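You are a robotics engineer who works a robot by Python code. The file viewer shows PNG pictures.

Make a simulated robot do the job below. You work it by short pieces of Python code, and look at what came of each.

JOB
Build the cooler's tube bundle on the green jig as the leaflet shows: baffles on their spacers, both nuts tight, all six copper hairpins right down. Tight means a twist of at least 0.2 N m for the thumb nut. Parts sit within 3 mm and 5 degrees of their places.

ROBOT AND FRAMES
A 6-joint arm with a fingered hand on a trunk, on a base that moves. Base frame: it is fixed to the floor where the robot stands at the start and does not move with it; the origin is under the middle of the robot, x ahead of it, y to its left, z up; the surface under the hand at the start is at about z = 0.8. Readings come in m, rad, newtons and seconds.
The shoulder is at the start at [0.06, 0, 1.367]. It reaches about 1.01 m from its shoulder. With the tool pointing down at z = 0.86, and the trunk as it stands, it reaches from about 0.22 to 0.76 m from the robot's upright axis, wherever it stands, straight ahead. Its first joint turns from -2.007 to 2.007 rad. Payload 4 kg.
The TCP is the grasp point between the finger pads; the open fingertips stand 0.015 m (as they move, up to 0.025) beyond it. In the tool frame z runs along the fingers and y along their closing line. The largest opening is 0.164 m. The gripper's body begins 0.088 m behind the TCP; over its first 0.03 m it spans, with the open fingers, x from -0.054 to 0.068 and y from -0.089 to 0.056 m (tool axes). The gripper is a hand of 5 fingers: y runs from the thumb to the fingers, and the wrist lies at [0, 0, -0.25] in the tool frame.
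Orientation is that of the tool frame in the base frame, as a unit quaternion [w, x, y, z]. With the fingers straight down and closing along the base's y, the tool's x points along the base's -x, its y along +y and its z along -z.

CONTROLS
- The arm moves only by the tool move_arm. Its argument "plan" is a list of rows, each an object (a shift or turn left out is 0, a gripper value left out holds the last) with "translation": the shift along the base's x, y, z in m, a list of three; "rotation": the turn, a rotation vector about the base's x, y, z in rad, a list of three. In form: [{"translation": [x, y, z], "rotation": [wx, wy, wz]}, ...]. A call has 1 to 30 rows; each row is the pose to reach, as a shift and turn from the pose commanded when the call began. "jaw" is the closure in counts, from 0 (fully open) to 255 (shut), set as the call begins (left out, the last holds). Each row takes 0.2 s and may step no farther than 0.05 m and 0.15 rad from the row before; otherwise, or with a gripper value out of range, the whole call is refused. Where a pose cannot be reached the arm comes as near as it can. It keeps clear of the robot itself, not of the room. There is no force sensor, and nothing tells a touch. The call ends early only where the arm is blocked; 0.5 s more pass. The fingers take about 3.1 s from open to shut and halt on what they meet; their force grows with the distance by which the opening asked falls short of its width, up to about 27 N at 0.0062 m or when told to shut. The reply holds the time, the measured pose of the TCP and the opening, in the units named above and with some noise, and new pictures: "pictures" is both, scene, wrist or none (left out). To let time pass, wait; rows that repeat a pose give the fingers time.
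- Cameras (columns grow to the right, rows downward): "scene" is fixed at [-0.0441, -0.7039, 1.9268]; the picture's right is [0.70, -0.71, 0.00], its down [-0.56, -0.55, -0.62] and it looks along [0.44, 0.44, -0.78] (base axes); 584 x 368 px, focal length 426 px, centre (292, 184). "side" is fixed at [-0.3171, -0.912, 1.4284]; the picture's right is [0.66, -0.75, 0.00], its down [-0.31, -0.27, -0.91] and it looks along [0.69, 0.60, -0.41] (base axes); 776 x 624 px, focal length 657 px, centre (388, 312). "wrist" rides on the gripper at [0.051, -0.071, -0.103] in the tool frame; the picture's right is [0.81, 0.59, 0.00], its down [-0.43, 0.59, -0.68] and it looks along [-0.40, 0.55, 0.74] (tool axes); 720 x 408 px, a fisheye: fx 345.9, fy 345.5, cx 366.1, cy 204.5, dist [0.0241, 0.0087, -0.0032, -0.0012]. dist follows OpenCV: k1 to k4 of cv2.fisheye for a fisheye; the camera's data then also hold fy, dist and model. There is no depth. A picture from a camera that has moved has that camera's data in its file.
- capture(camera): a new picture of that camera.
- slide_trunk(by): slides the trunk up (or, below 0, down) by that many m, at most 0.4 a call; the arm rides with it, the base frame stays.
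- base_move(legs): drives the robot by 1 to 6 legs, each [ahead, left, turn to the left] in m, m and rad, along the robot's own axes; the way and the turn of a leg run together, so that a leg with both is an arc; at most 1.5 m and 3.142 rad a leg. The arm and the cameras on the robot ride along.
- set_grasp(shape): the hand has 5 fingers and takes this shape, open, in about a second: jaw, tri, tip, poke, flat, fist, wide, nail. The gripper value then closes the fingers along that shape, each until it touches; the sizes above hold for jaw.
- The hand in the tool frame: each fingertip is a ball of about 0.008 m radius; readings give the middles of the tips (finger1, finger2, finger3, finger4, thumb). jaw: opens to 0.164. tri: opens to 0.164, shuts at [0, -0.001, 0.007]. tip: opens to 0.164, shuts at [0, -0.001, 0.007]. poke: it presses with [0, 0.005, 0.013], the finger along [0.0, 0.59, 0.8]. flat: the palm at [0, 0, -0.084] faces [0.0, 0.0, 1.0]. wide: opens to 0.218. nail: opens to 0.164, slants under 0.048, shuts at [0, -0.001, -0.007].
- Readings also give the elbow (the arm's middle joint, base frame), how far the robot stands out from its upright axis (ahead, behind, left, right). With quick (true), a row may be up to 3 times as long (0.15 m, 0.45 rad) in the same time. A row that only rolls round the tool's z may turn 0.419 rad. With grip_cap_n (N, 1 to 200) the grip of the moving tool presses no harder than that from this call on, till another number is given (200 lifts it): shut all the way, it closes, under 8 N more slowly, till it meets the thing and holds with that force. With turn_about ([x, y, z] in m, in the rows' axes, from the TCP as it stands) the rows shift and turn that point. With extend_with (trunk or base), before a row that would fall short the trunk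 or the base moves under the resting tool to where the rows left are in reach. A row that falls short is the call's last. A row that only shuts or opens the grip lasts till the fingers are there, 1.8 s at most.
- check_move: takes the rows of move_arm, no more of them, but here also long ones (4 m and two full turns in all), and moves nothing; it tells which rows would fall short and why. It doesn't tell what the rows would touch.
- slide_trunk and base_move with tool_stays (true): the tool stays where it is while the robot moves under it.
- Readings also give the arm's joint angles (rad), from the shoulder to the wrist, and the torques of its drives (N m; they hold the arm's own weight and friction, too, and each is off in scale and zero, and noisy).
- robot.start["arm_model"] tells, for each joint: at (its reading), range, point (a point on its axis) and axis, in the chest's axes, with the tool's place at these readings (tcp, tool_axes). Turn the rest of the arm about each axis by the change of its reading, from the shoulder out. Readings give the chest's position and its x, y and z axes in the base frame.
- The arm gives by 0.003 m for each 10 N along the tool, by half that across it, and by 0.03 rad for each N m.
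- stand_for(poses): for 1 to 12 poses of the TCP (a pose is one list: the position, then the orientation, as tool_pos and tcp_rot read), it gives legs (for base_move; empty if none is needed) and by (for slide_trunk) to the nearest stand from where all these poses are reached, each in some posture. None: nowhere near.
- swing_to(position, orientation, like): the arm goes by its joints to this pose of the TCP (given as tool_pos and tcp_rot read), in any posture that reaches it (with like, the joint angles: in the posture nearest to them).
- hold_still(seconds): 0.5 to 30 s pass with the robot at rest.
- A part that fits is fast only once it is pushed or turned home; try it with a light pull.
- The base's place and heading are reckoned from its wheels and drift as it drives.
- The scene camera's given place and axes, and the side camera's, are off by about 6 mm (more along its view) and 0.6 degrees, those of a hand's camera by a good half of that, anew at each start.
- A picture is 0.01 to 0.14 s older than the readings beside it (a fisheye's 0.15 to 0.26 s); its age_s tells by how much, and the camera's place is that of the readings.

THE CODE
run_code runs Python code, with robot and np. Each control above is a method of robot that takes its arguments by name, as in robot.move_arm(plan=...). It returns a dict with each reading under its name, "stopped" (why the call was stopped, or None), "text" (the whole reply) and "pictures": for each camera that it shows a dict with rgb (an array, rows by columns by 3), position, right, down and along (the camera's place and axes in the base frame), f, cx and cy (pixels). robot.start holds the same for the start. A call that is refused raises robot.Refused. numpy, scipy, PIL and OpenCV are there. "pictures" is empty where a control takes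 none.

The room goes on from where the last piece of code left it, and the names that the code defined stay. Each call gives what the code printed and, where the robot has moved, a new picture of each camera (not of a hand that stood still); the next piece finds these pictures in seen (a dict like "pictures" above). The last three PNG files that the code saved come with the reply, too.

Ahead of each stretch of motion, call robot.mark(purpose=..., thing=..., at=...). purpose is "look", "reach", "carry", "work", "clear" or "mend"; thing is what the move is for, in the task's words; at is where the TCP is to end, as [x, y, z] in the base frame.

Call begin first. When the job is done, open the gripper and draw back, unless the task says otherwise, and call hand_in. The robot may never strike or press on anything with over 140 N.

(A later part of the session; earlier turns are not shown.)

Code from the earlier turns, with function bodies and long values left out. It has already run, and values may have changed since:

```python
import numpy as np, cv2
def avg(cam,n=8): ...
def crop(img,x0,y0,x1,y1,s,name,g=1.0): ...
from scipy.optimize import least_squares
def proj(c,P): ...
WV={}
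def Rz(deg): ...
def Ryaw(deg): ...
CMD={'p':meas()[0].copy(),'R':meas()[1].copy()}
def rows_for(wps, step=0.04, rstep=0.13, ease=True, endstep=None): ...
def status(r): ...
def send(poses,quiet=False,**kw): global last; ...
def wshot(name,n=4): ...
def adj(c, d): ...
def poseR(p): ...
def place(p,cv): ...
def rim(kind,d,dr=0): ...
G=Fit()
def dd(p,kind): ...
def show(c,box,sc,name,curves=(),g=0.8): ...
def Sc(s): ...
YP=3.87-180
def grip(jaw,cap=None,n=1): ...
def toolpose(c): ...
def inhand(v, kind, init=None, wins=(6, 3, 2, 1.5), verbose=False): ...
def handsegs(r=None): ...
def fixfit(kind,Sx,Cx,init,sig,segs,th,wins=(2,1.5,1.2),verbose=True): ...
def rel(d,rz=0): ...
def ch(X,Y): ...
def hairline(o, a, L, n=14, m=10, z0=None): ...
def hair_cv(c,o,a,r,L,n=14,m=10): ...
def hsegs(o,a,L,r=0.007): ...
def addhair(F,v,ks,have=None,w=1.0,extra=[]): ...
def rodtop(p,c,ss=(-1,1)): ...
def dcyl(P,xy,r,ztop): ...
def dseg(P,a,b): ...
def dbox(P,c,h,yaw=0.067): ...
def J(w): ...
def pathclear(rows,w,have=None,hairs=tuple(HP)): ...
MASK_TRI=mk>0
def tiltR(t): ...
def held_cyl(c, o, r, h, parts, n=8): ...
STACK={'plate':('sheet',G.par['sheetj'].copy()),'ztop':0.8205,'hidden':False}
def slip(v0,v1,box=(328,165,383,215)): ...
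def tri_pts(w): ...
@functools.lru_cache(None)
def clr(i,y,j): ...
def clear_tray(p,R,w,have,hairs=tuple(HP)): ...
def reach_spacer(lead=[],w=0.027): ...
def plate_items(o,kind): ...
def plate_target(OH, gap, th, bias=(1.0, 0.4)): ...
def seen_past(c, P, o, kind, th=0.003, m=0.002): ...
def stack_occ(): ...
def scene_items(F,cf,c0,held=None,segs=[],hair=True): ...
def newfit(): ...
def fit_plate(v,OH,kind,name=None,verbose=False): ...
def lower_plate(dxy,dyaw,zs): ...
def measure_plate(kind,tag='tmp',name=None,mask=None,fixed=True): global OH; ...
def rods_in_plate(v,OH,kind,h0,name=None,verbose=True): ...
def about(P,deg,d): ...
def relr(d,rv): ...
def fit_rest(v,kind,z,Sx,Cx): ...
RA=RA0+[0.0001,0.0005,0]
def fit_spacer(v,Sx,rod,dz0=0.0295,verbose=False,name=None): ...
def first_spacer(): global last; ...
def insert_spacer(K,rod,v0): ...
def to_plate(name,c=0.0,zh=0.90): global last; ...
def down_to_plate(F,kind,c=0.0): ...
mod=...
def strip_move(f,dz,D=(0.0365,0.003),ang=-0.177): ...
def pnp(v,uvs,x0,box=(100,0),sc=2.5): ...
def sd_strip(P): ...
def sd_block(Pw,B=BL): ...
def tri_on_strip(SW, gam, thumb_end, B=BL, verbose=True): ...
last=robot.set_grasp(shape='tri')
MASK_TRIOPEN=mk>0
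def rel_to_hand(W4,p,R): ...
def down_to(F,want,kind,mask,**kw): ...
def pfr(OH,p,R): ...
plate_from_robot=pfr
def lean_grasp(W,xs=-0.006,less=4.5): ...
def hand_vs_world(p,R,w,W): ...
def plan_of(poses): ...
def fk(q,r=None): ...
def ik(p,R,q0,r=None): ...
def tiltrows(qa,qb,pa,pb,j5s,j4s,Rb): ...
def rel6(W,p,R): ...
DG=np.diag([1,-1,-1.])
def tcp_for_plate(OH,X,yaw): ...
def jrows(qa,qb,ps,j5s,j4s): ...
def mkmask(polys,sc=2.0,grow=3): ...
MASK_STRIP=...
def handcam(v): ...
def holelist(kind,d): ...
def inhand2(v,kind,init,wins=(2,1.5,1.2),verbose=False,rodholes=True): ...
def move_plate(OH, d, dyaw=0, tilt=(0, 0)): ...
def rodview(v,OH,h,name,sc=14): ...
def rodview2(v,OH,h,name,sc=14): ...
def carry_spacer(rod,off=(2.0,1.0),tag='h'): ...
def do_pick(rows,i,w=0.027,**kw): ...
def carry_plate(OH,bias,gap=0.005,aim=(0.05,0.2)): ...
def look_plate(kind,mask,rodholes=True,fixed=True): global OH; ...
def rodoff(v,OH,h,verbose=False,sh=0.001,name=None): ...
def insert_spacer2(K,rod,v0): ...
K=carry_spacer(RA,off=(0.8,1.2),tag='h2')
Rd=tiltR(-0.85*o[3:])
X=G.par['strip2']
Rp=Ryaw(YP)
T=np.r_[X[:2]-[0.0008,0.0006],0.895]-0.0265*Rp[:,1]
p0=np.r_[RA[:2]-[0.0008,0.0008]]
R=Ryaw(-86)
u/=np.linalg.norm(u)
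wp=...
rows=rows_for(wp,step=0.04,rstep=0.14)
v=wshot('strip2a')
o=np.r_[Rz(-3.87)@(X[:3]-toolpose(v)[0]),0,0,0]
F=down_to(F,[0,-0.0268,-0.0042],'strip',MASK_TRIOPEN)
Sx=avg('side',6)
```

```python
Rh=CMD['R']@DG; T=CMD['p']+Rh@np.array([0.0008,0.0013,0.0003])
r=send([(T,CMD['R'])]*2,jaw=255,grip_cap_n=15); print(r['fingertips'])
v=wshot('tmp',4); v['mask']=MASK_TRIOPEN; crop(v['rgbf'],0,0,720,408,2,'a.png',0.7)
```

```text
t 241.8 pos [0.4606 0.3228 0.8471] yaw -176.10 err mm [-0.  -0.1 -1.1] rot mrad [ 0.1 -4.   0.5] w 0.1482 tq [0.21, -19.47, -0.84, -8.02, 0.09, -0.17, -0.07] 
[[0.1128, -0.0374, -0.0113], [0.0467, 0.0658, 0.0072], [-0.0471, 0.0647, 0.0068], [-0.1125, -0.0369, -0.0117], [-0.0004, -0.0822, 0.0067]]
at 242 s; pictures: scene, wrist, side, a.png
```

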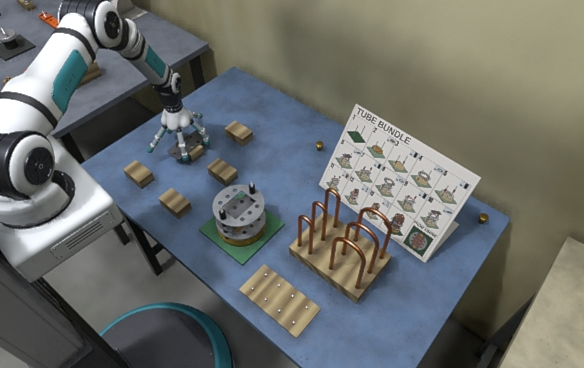

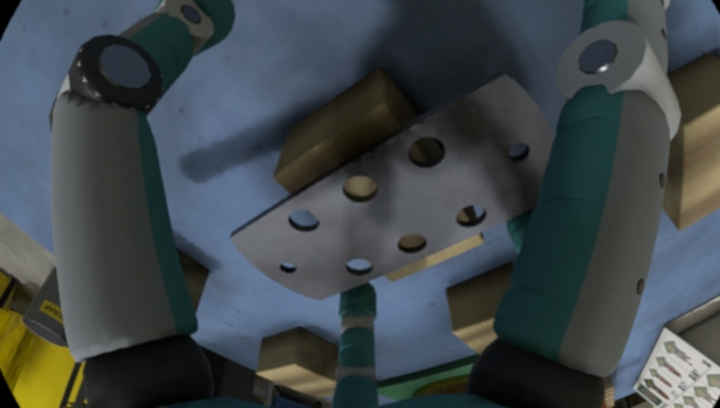

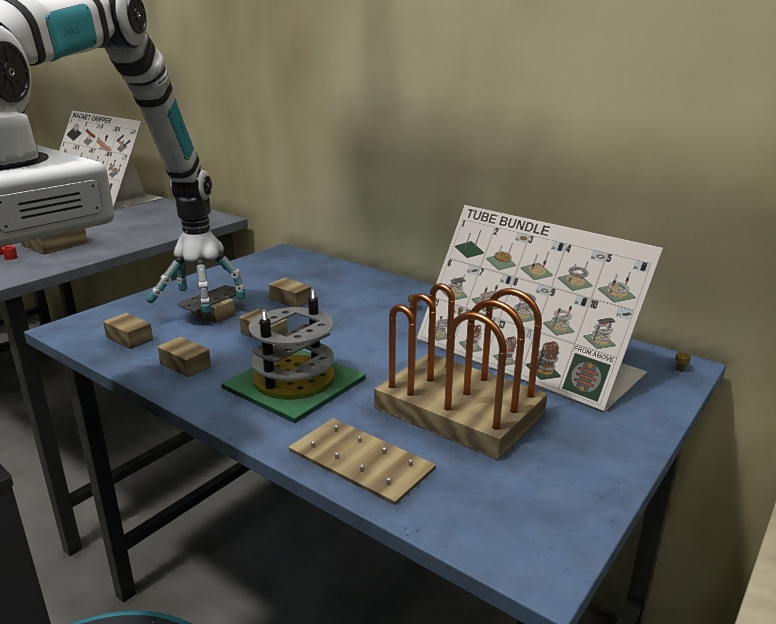

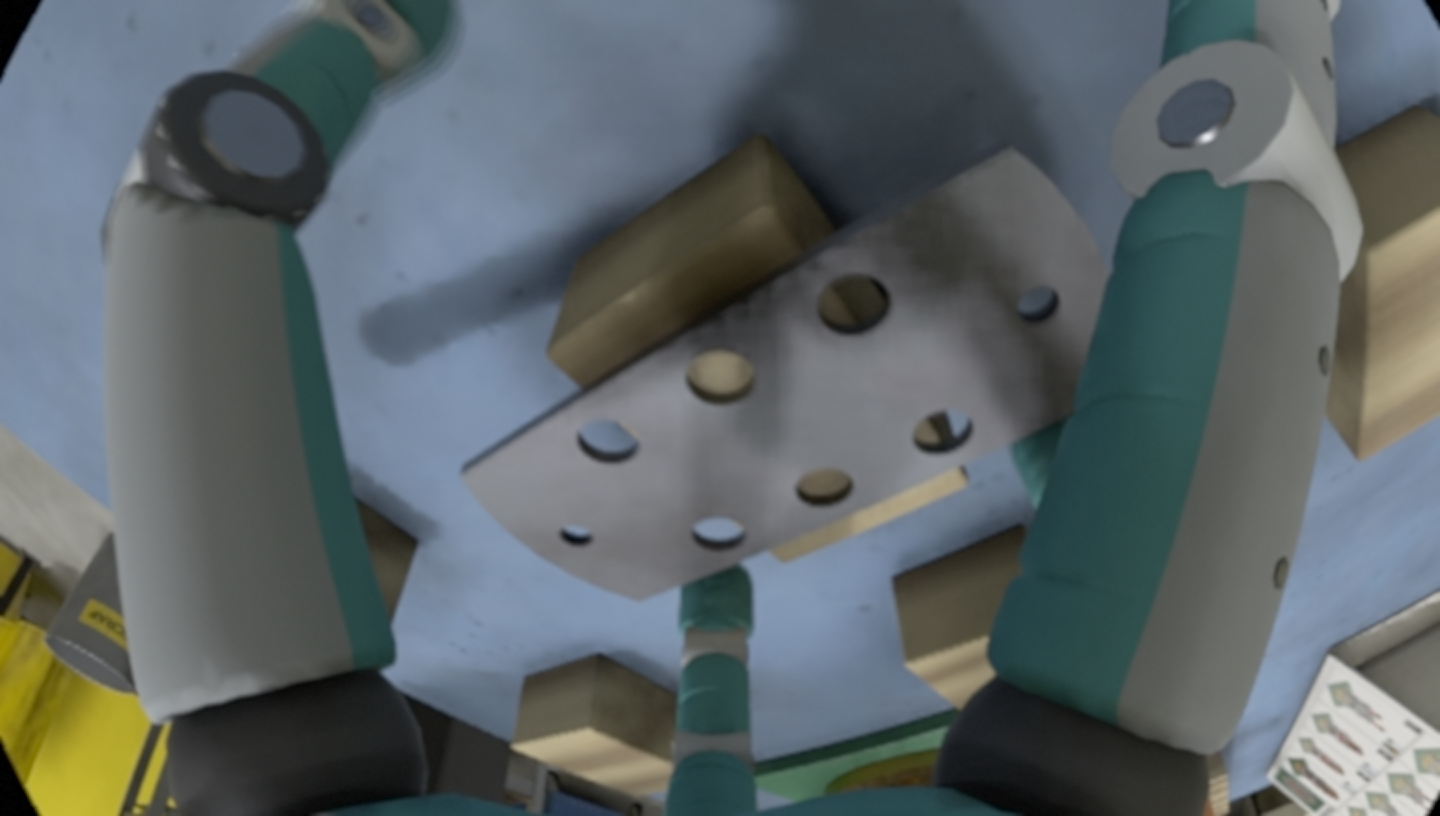

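```python
r=grip(255,cap=15)
v=wshot('tmp',4); v['mask']=MASK_TRIOPEN; crop(v['rgbf'],0,0,720,408,2,'a.png',0.7)
```

```text
t 245.0 pos [0.4607 0.3228 0.8472] yaw -176.10 err mm [ 0.1 -0.1 -1. ] rot mrad [ 0.1 -4.   0.5] w 0.1364 tq [0.28, -18.49, -0.49, -8.09, 0.09, -0.07, -0.08] 
tips [[0.1095, -0.0345, -0.0073], [0.0454, 0.0637, 0.0072], [-0.0438, 0.0609, 0.0064], [-0.1124, -0.0371, -0.01], [0.0004, -0.0718, 0.0078]] radii [0.1148 0.0782 0.075  0.1184 0.0718]
at 246 s; pictures: scene, wrist, side, a.png
```

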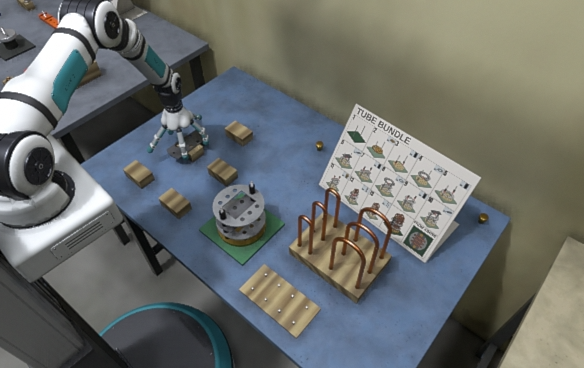

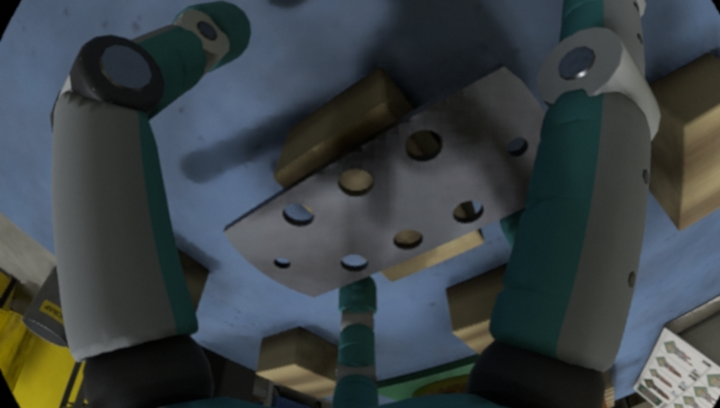

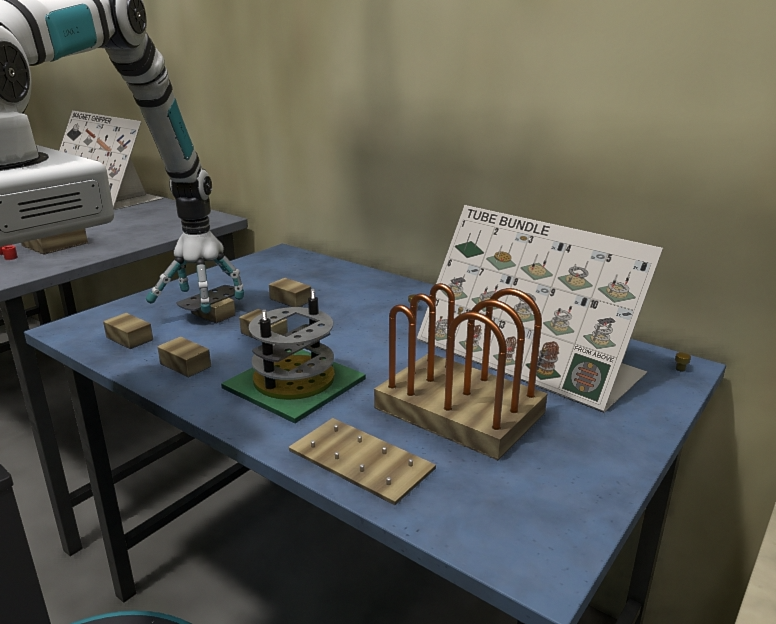

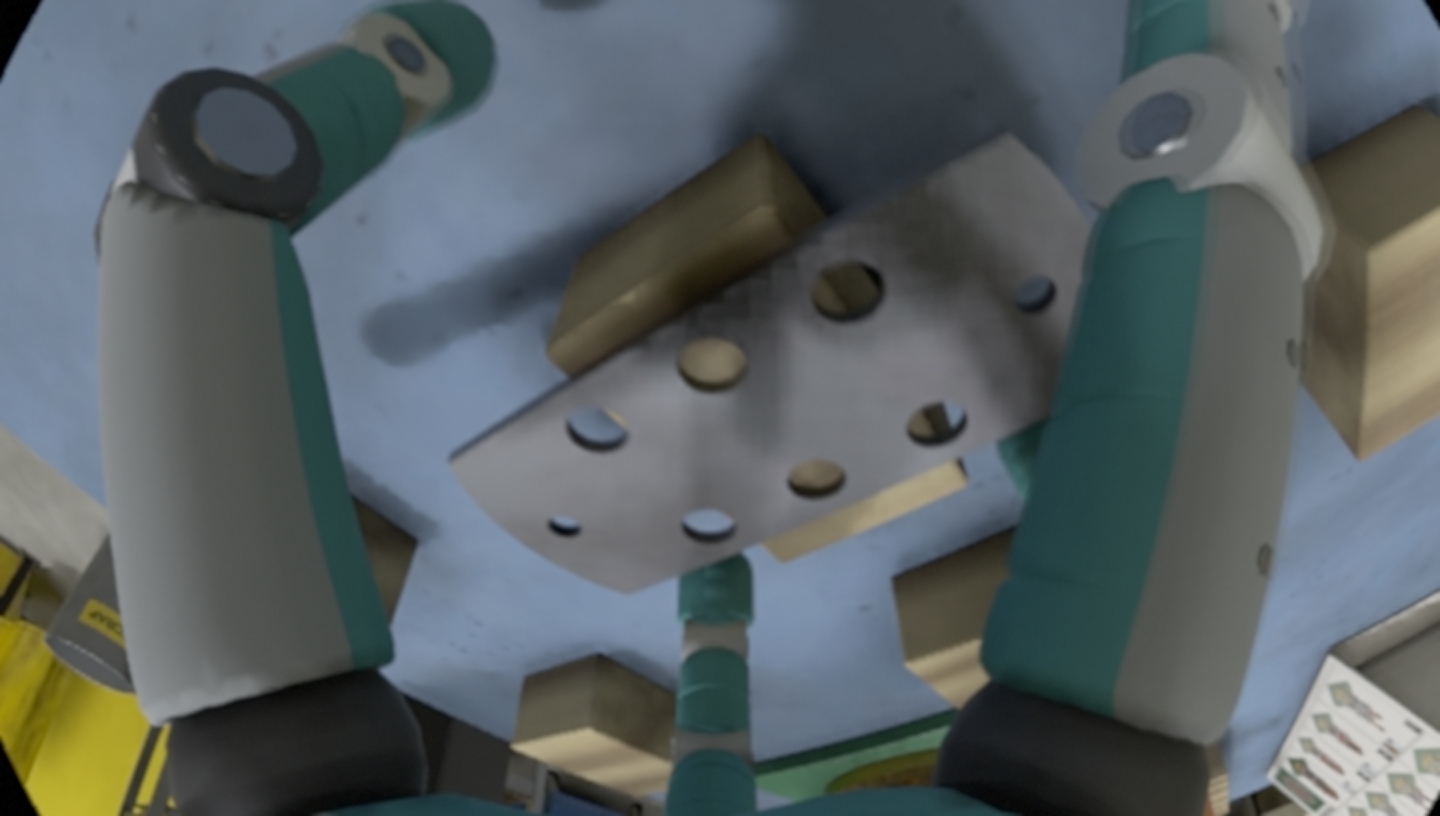

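```python
last=robot.hold_still(seconds=4); status(last); T=np.array(last['fingertips']); print(T.tolist(),np.round(np.hypot(T[:,0],T[:,1]),4))
```

```text
t 251.6 pos [0.4601 0.3211 0.8473] yaw -176.22 err mm [-0.5 -1.8 -0.9] rot mrad [ 0.1 -2.  -1.5] w 0.0788 tq [-3.04, -20.76, -0.5, -10.47, 0.56, -0.95, 0.01] 
[[0.0889, -0.0291, 0.0053], [0.0341, 0.0398, 0.0059], [-0.0339, 0.0401, 0.0061], [-0.0894, -0.029, 0.0051], [0.0002, -0.037, 0.0036]] [0.0935 0.0524 0.0525 0.094  0.037 ]
at 252 s; pictures: scene, wrist, side
```

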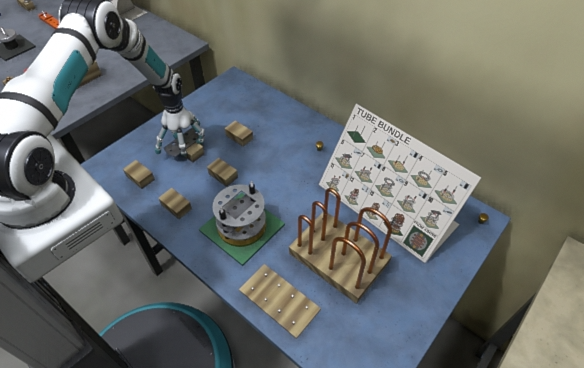

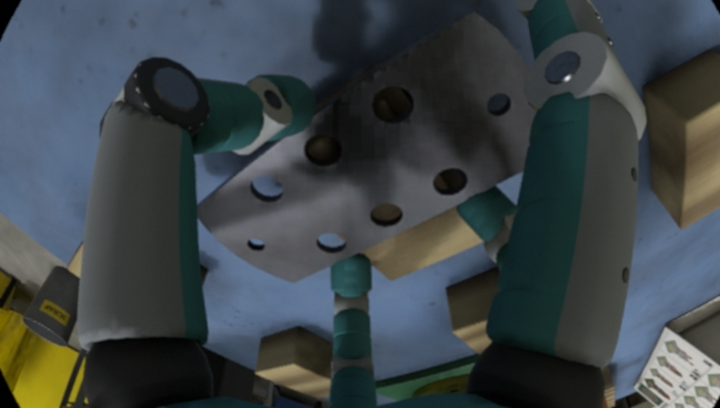

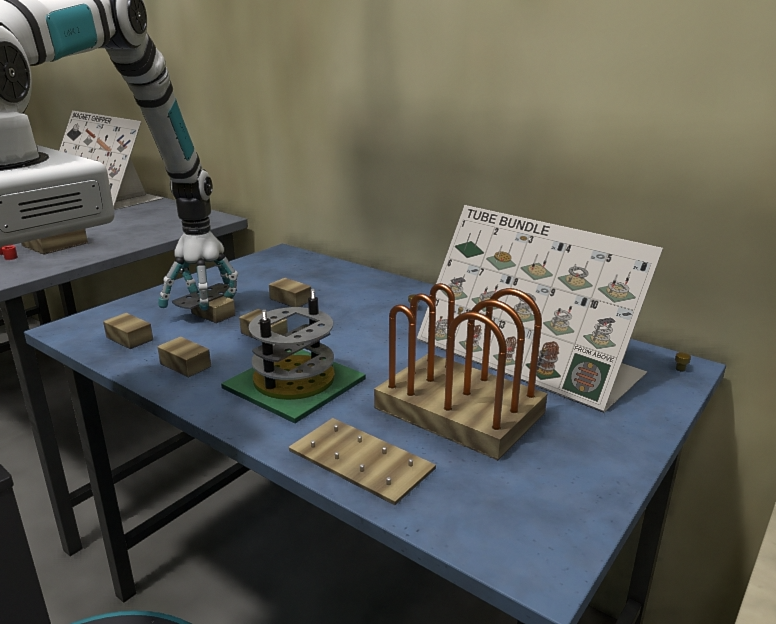

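```python
v=wshot('tmp',8); v['mask']=MASK_STRIP
F=inhand(v,'strip',[0,-0.001,-0.0045,0,0,0],wins=(8,6,4,3,2,1.5)); F.draw(F.cf,(100,0,620,330),2.6,'a.png'); 
F2=inhand2(v,'strip',F.par['o'])
Sx=avg('side',8); crop(Sx['rgbf'],130,240,270,340,8,'b.png',0.7); print(last['fingertips'])
```

```text
in hand [ 0.09 -2.17 -3.97 14.49  0.58  1.  ] [('0.13', 100), ('0.22', 25)]
in hand [ 0.09 -2.11 -4.   13.72 -3.38  3.23] th 3.36 dr 0.19 [('0.16', 70), ('0.13', 40), ('0.16', 39)]
[[0.0889, -0.0291, 0.0053], [0.0341, 0.0398, 0.0059], [-0.0339, 0.0401, 0.0061], [-0.0894, -0.029, 0.0051], [0.0002, -0.037, 0.0036]]
at 252 s; pictures: a.png, b.png
```

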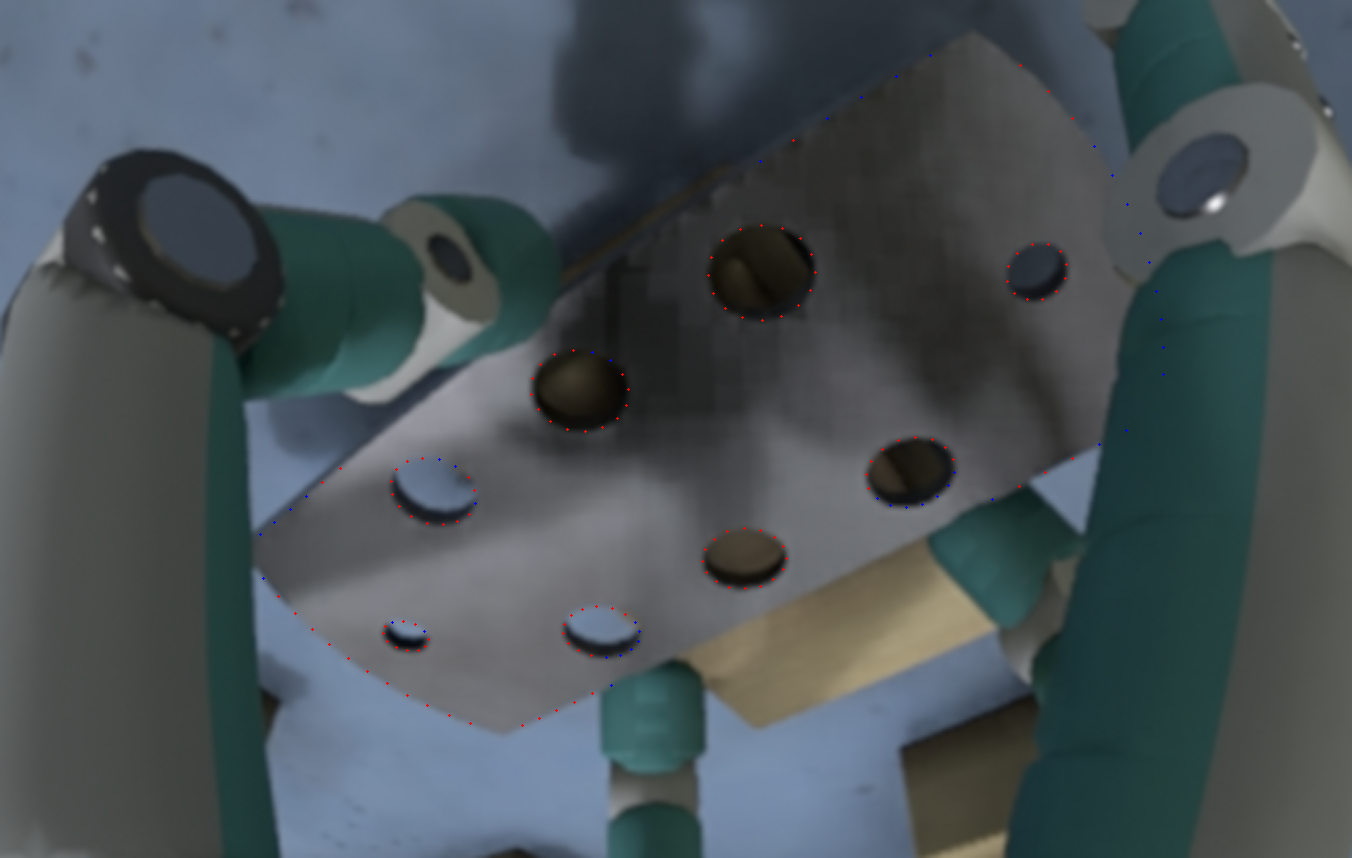

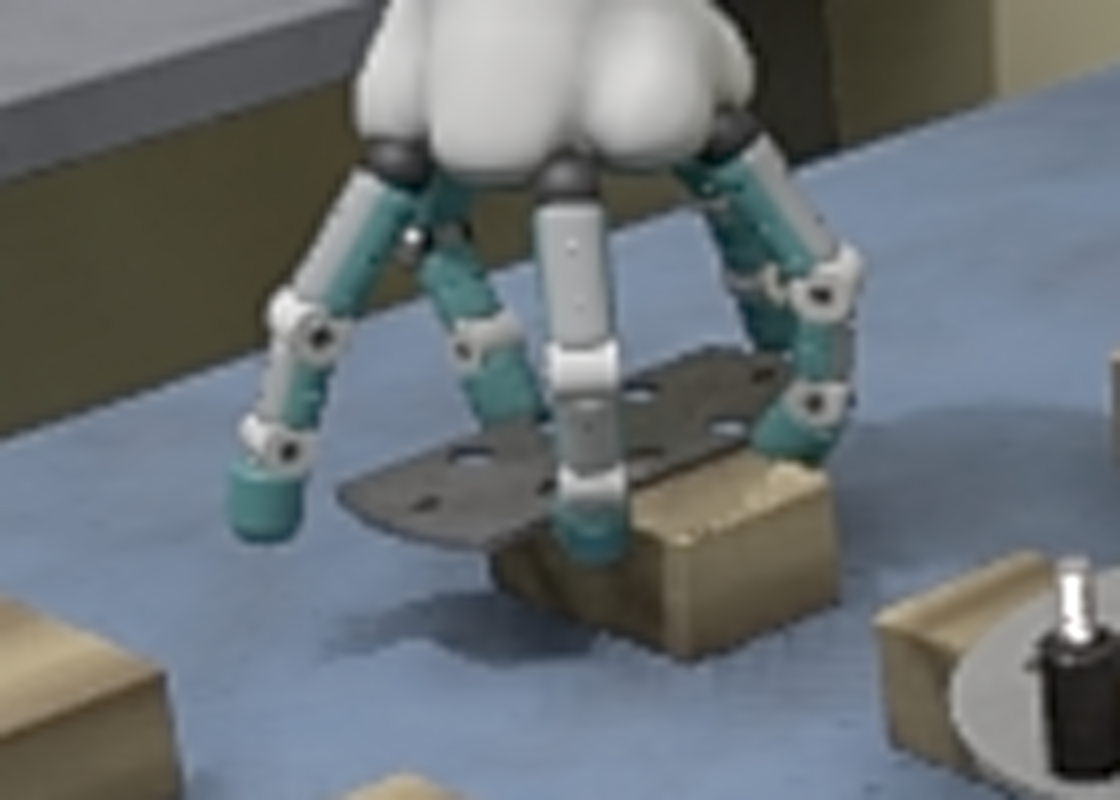

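```python
OH=F2.par['o'].copy()
robot.mark(purpose='carry',thing='strip baffle',at=[0.376,-0.078,0.961])
send([rel((0,0,z)) for z in (1.5,3.5,5)]); print(last['fingertips'])
v=wshot('tmp',6); v['mask']=MASK_STRIP
F=inhand(v,'strip',OH,wins=(6,4,3,2,1.5)); F.draw(F.cf,(100,0,620,330),2.6,'a.png')
```

```text
t 252.7 pos [0.4605 0.3238 0.8519] yaw -176.22 err mm [-0.1  0.9 -1.3] rot mrad [-1.9 -2.1 -1.5] w 0.0765 tq [-0.03, -20.55, -0.46, -10.61, -0.07, -0.89, -0.05] 
[[0.0889, -0.0291, 0.0053], [0.0309, 0.0397, 0.0055], [-0.0326, 0.0385, 0.0074], [-0.0894, -0.029, 0.0051], [0.0004, -0.0373, 0.0047]]
in hand [ -0.88  -1.21  -5.54  -1.99   1.34 -31.27] [('0.16', 102), ('0.27', 29)]
at 253 s; pictures: scene, wrist, side, a.png
```

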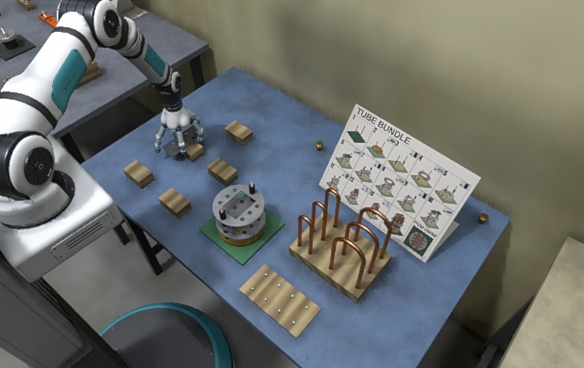

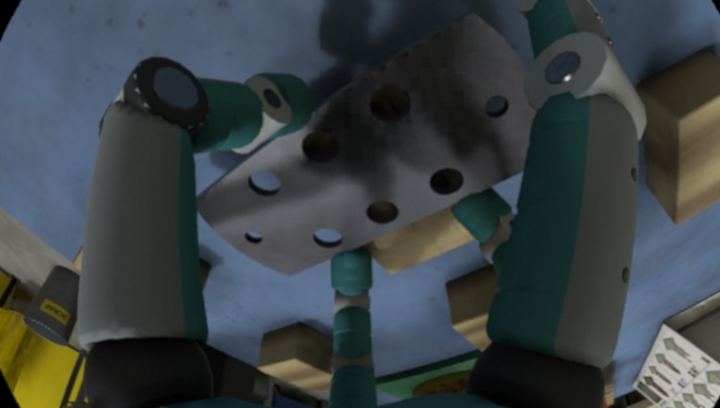

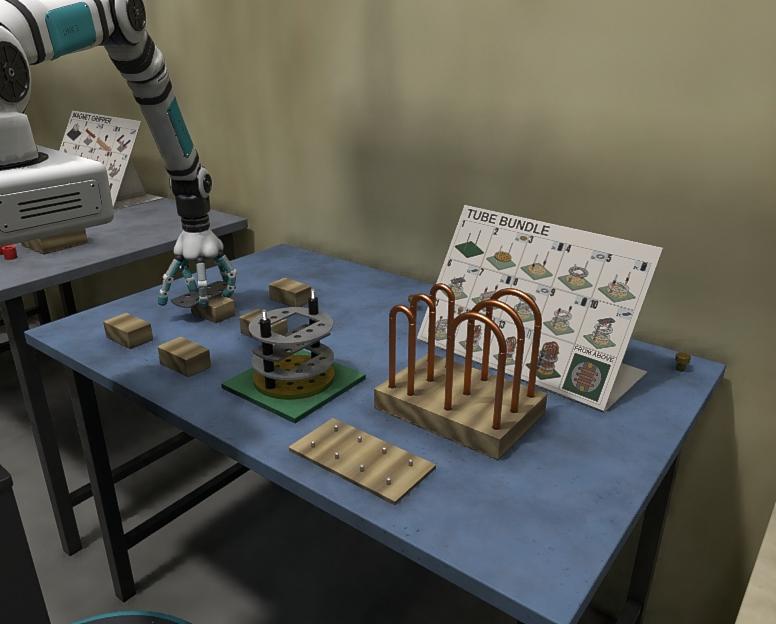

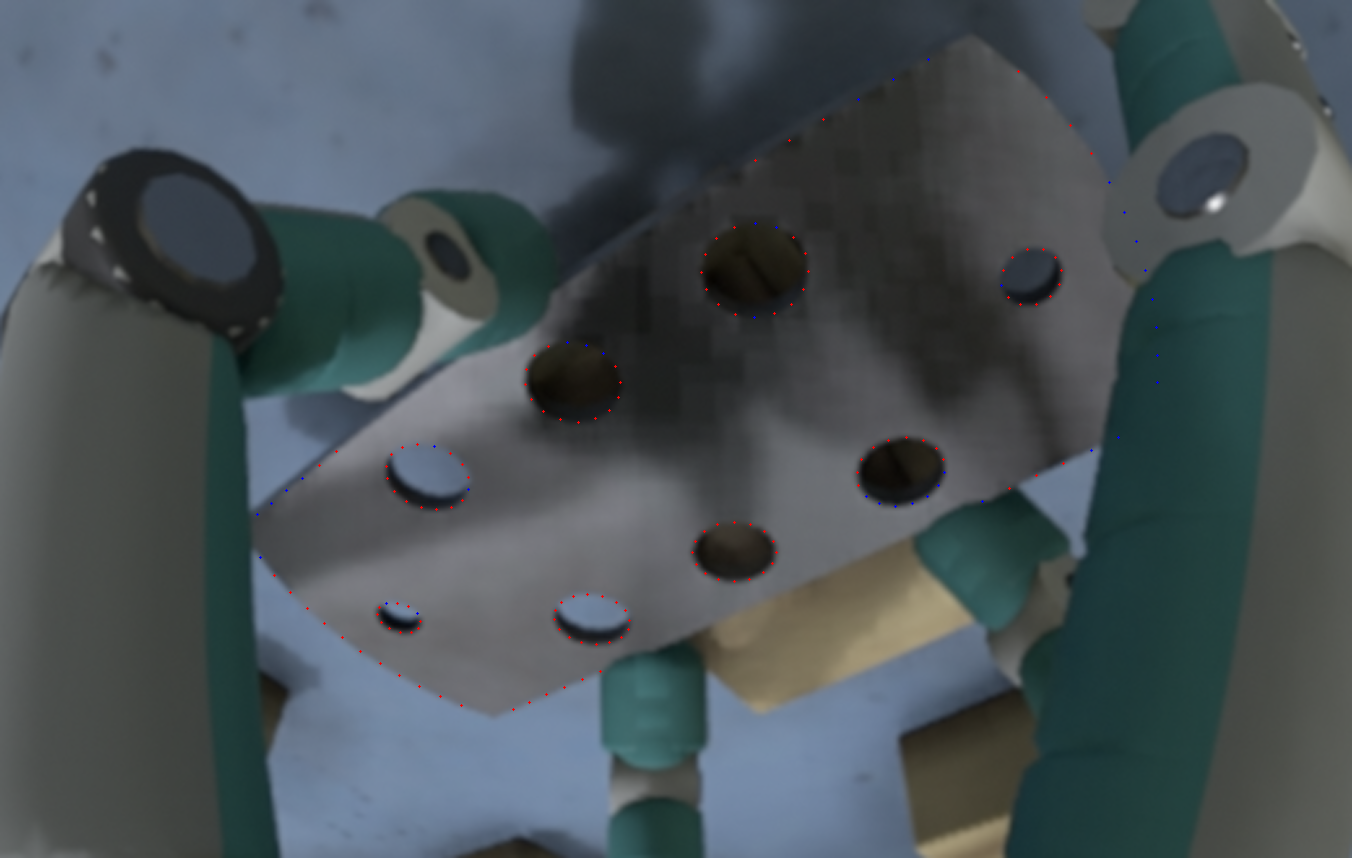

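```python
send([rel((0,0,z)) for z in (2,5,9,14)]); print(last['fingertips'])
v=wshot('tmp',6); v['mask']=MASK_STRIP
F=inhand(v,'strip',F.par['o'],wins=(8,6,4,3,2,1.5)); F.draw(F.cf,(100,0,620,330),2.6,'a.png')
```

```text
t 254.1 pos [0.4609 0.3246 0.8654] yaw -176.10 err mm [ 0.3  1.7 -1.8] rot mrad [ 2.1 -3.9  0.5] w 0.0516 tq [-0.13, -18.83, -0.57, -7.88, -0.18, 0.09, -0.06] 
[[0.0946, -0.031, 0.0026], [0.0176, 0.0227, 0.0028], [-0.017, 0.0243, 0.0039], [-0.095, -0.0304, 0.0014], [0.0003, -0.0239, 0.0025]]
in hand [   0.11   -1.     -1.99   25.29   39.05 -109.38] [('0.09', 14), ('0.06', 2)]
at 255 s; pictures: scene, wrist, side, a.png
```

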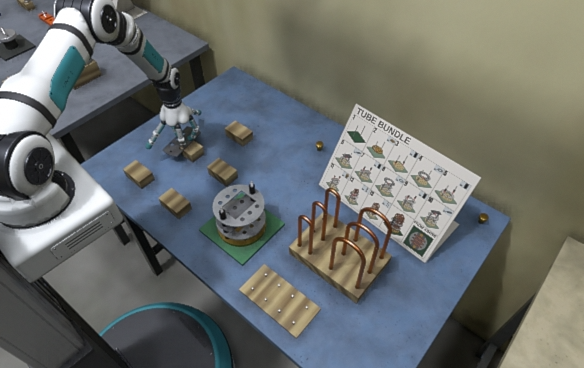

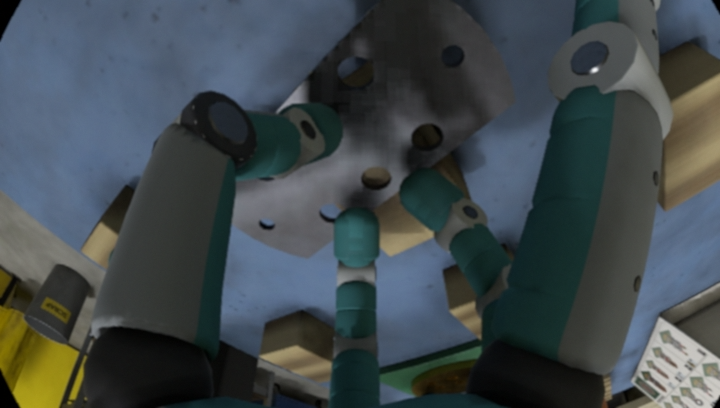

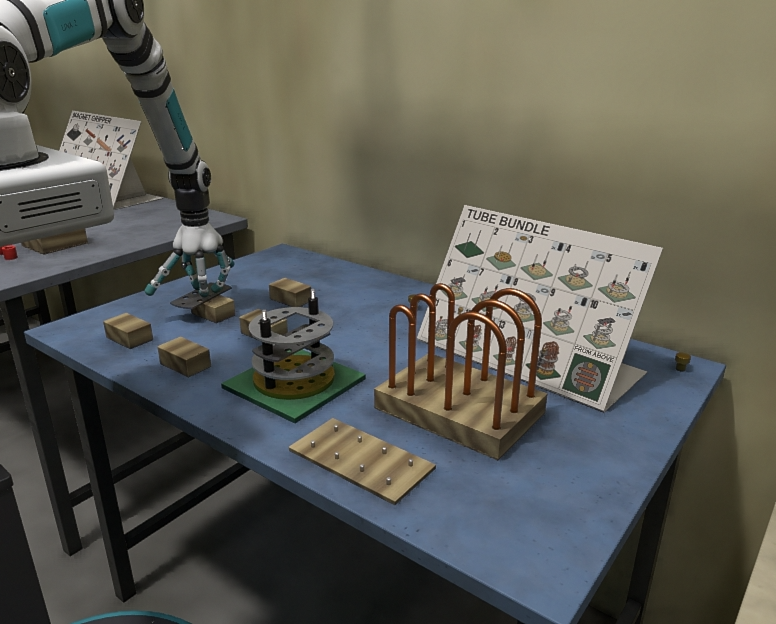

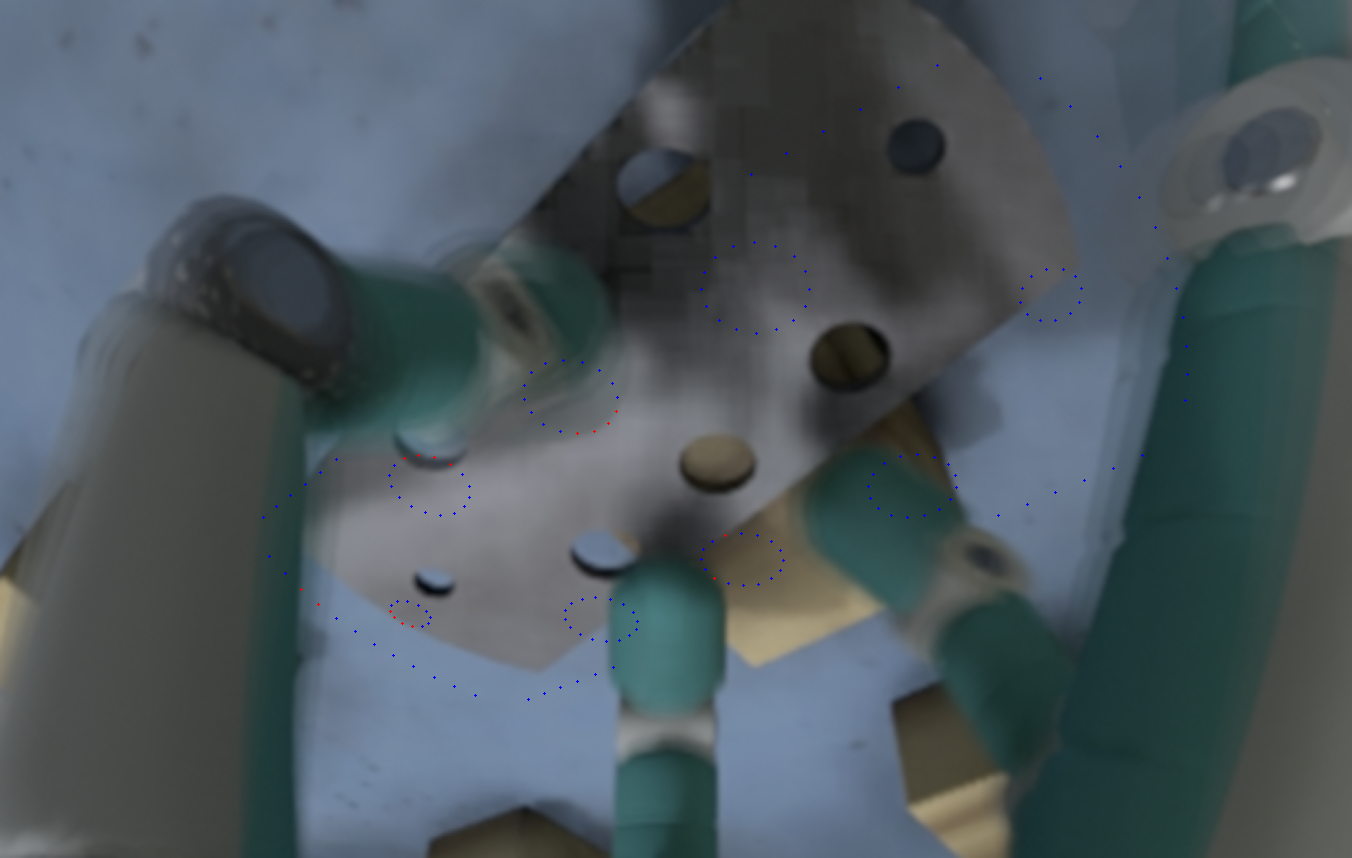

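```python
v=wshot('s2drop',8); v['mask']=MASK_TRI; crop(v['rgbf'],100,0,600,400,2.5,'a.png',0.7); print(mod)
Sx=avg('side',8); crop(Sx['rgbf'],130,240,270,340,8,'b.png',0.7); Cx=avg('scene',8); crop(Cx['rgbf'],130,100,260,200,8,'c.png',0.7)
```

```text
[[ 0.06  0.    0.  ]
 [-0.06  0.    0.  ]
 [ 0.03  0.02  0.  ]
 [ 0.    0.02  0.  ]
 [-0.03  0.02  0.  ]
 [ 0.03 -0.02  0.  ]
 [ 0.   -0.02  0.  ]
 [-0.03 -0.02  0.  ]]
at 256 s; pictures: a.png, b.png, c.png
```

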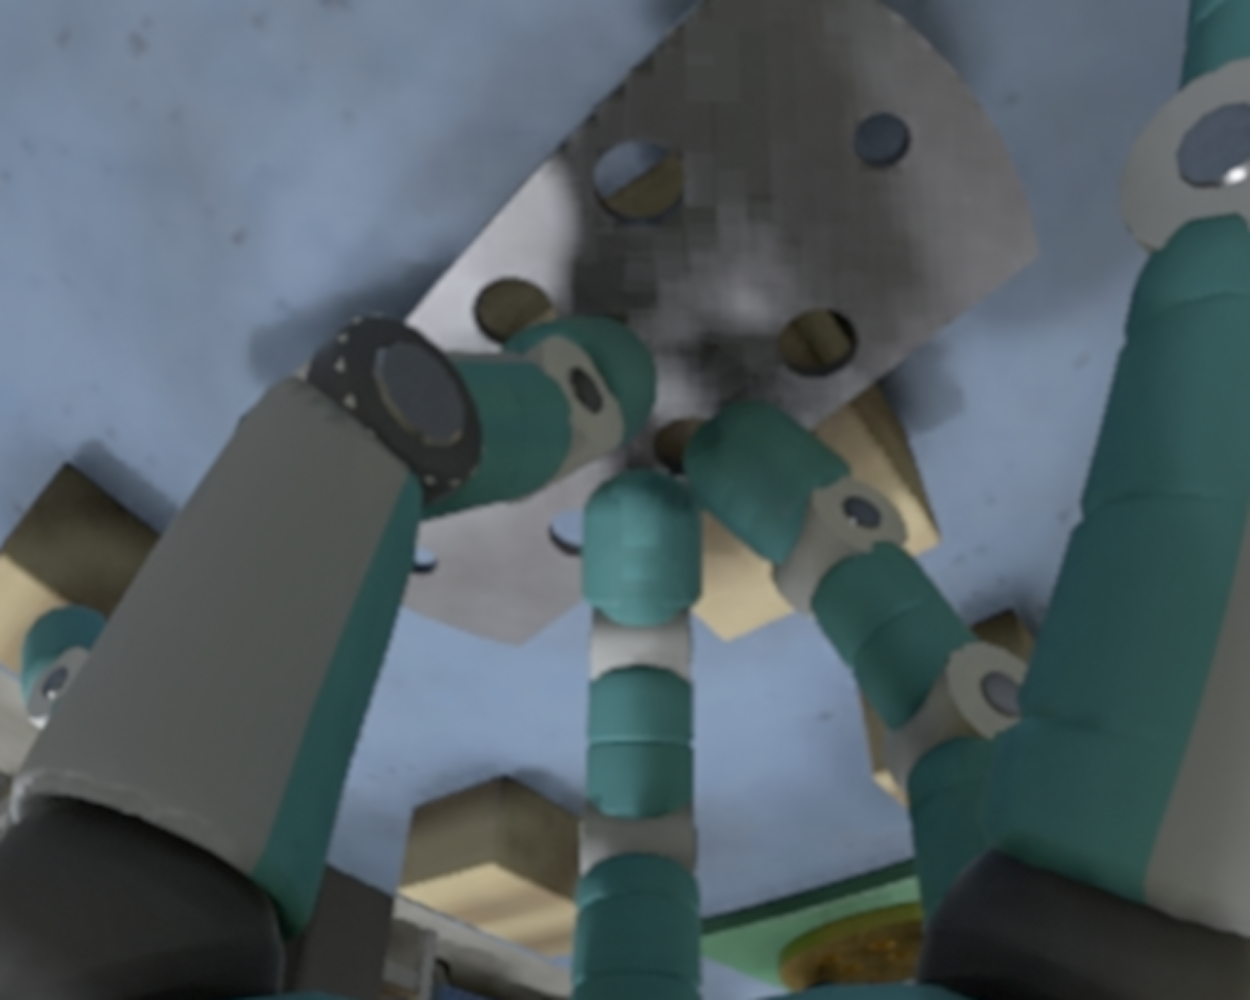

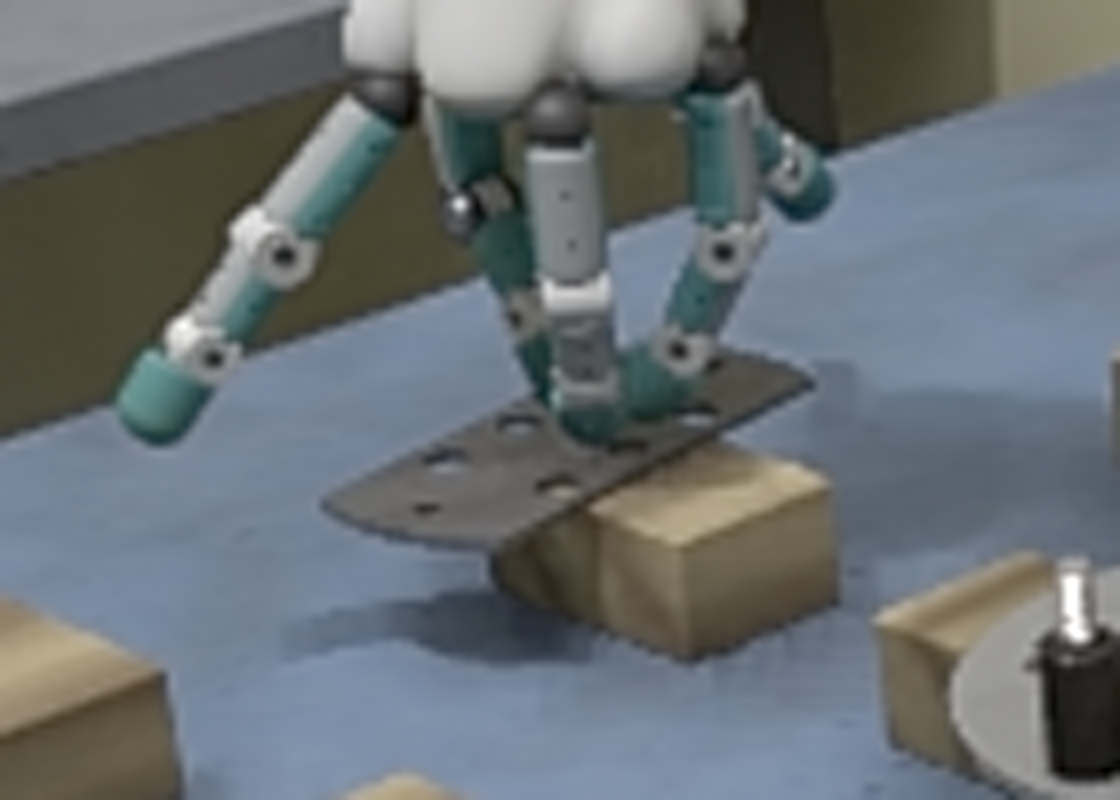

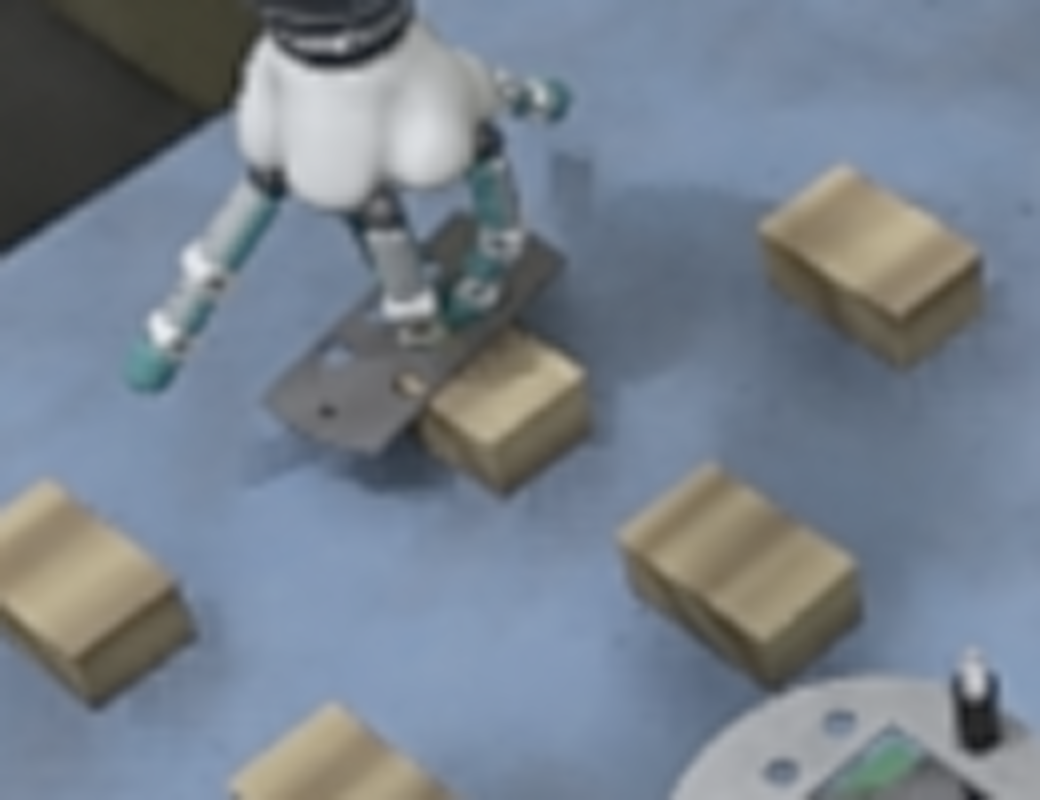

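```python
uv=np.array([(882,140),(639,181),(515,313),(817,342),(690,445),(578,531),(418,560)])/2.5+[100,0]
M=mod[[0,2,3,5,6,7,1]]; c=handcam(v)
s=least_squares(lambda o:(proj(c,M@poseR(np.r_[o,0,0]).T+o[:3])-uv).ravel(),[0,0,-0.023,0.2],x_scale=0.01); print(s.x*1e3,np.abs(s.fun).max())
F=inhand(v,'strip',np.r_[s.x,0,0],wins=(3,2,1.5)); tp,tR=toolpose(v); W2=plate_from_robot(F.par['o'],tp,tR); print(W2)
K=fixfit('strip',Sx,Cx,W2,[.002,.002,.001,.01,.003,.003],handsegs(),0.0035,verbose=True)
B=G.par['strip2']; print('in block axes',Rz(-np.degrees(B[3]))@(W2[:3]-B[:3])*1e3,np.degrees(W2[3]-B[3]))
def boxpts(B,h=(0.0272,0.0445),z=0.839):
    Q=np.array([[a*h[0],b*h[1],0] for a,b in ((-1,-1),(1,-1),(1,1),(-1,1),(-1,-1))]); P=np.vstack([Q[i]+(Q[i+1]-Q[i])*t for i in range(4) for t in np.linspace(0,1,15)])
    return P@poseR(B[:4]).T+np.r_[B[:2],z]
show(adj(v,G.par['W']),(100,0,600,400),2.5,'a.png',[boxpts(B),place(W2,rim('strip',dd(G.par,'strip')))[0]])
im=show(Sc(Sx),(130,240,270,340),8,'b.png',[boxpts(B),place(K.par['o'],rim('strip',dd(G.par,'strip')))[0]])
```

```text
[ -4.0384   3.5546 -23.2937 183.9143] 1.5281217553862803
in hand [ -4.01   3.42 -22.74 187.33   0.4   -0.18] [('0.16', 64), ('0.27', 19)]
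[ 0.458   0.3269  0.8425  0.2542 -0.0014 -0.0052]
Sh:60/76,0.22 Sr:32/36,0.08 Ch:54/63,0.32 Cr:37/37,0.21
o [456.53 326.38 843.16 250.14  -2.3   -3.55] +- [0.45 0.69 0.4  5.89 2.86 2.49]
drS [-0.27] +- [0.2]
drC [-0.33] +- [0.22]
in block axes [-2.2453 29.7458 -0.1912] 10.690591016099287
at 256 s; pictures: a.png, b.png
```

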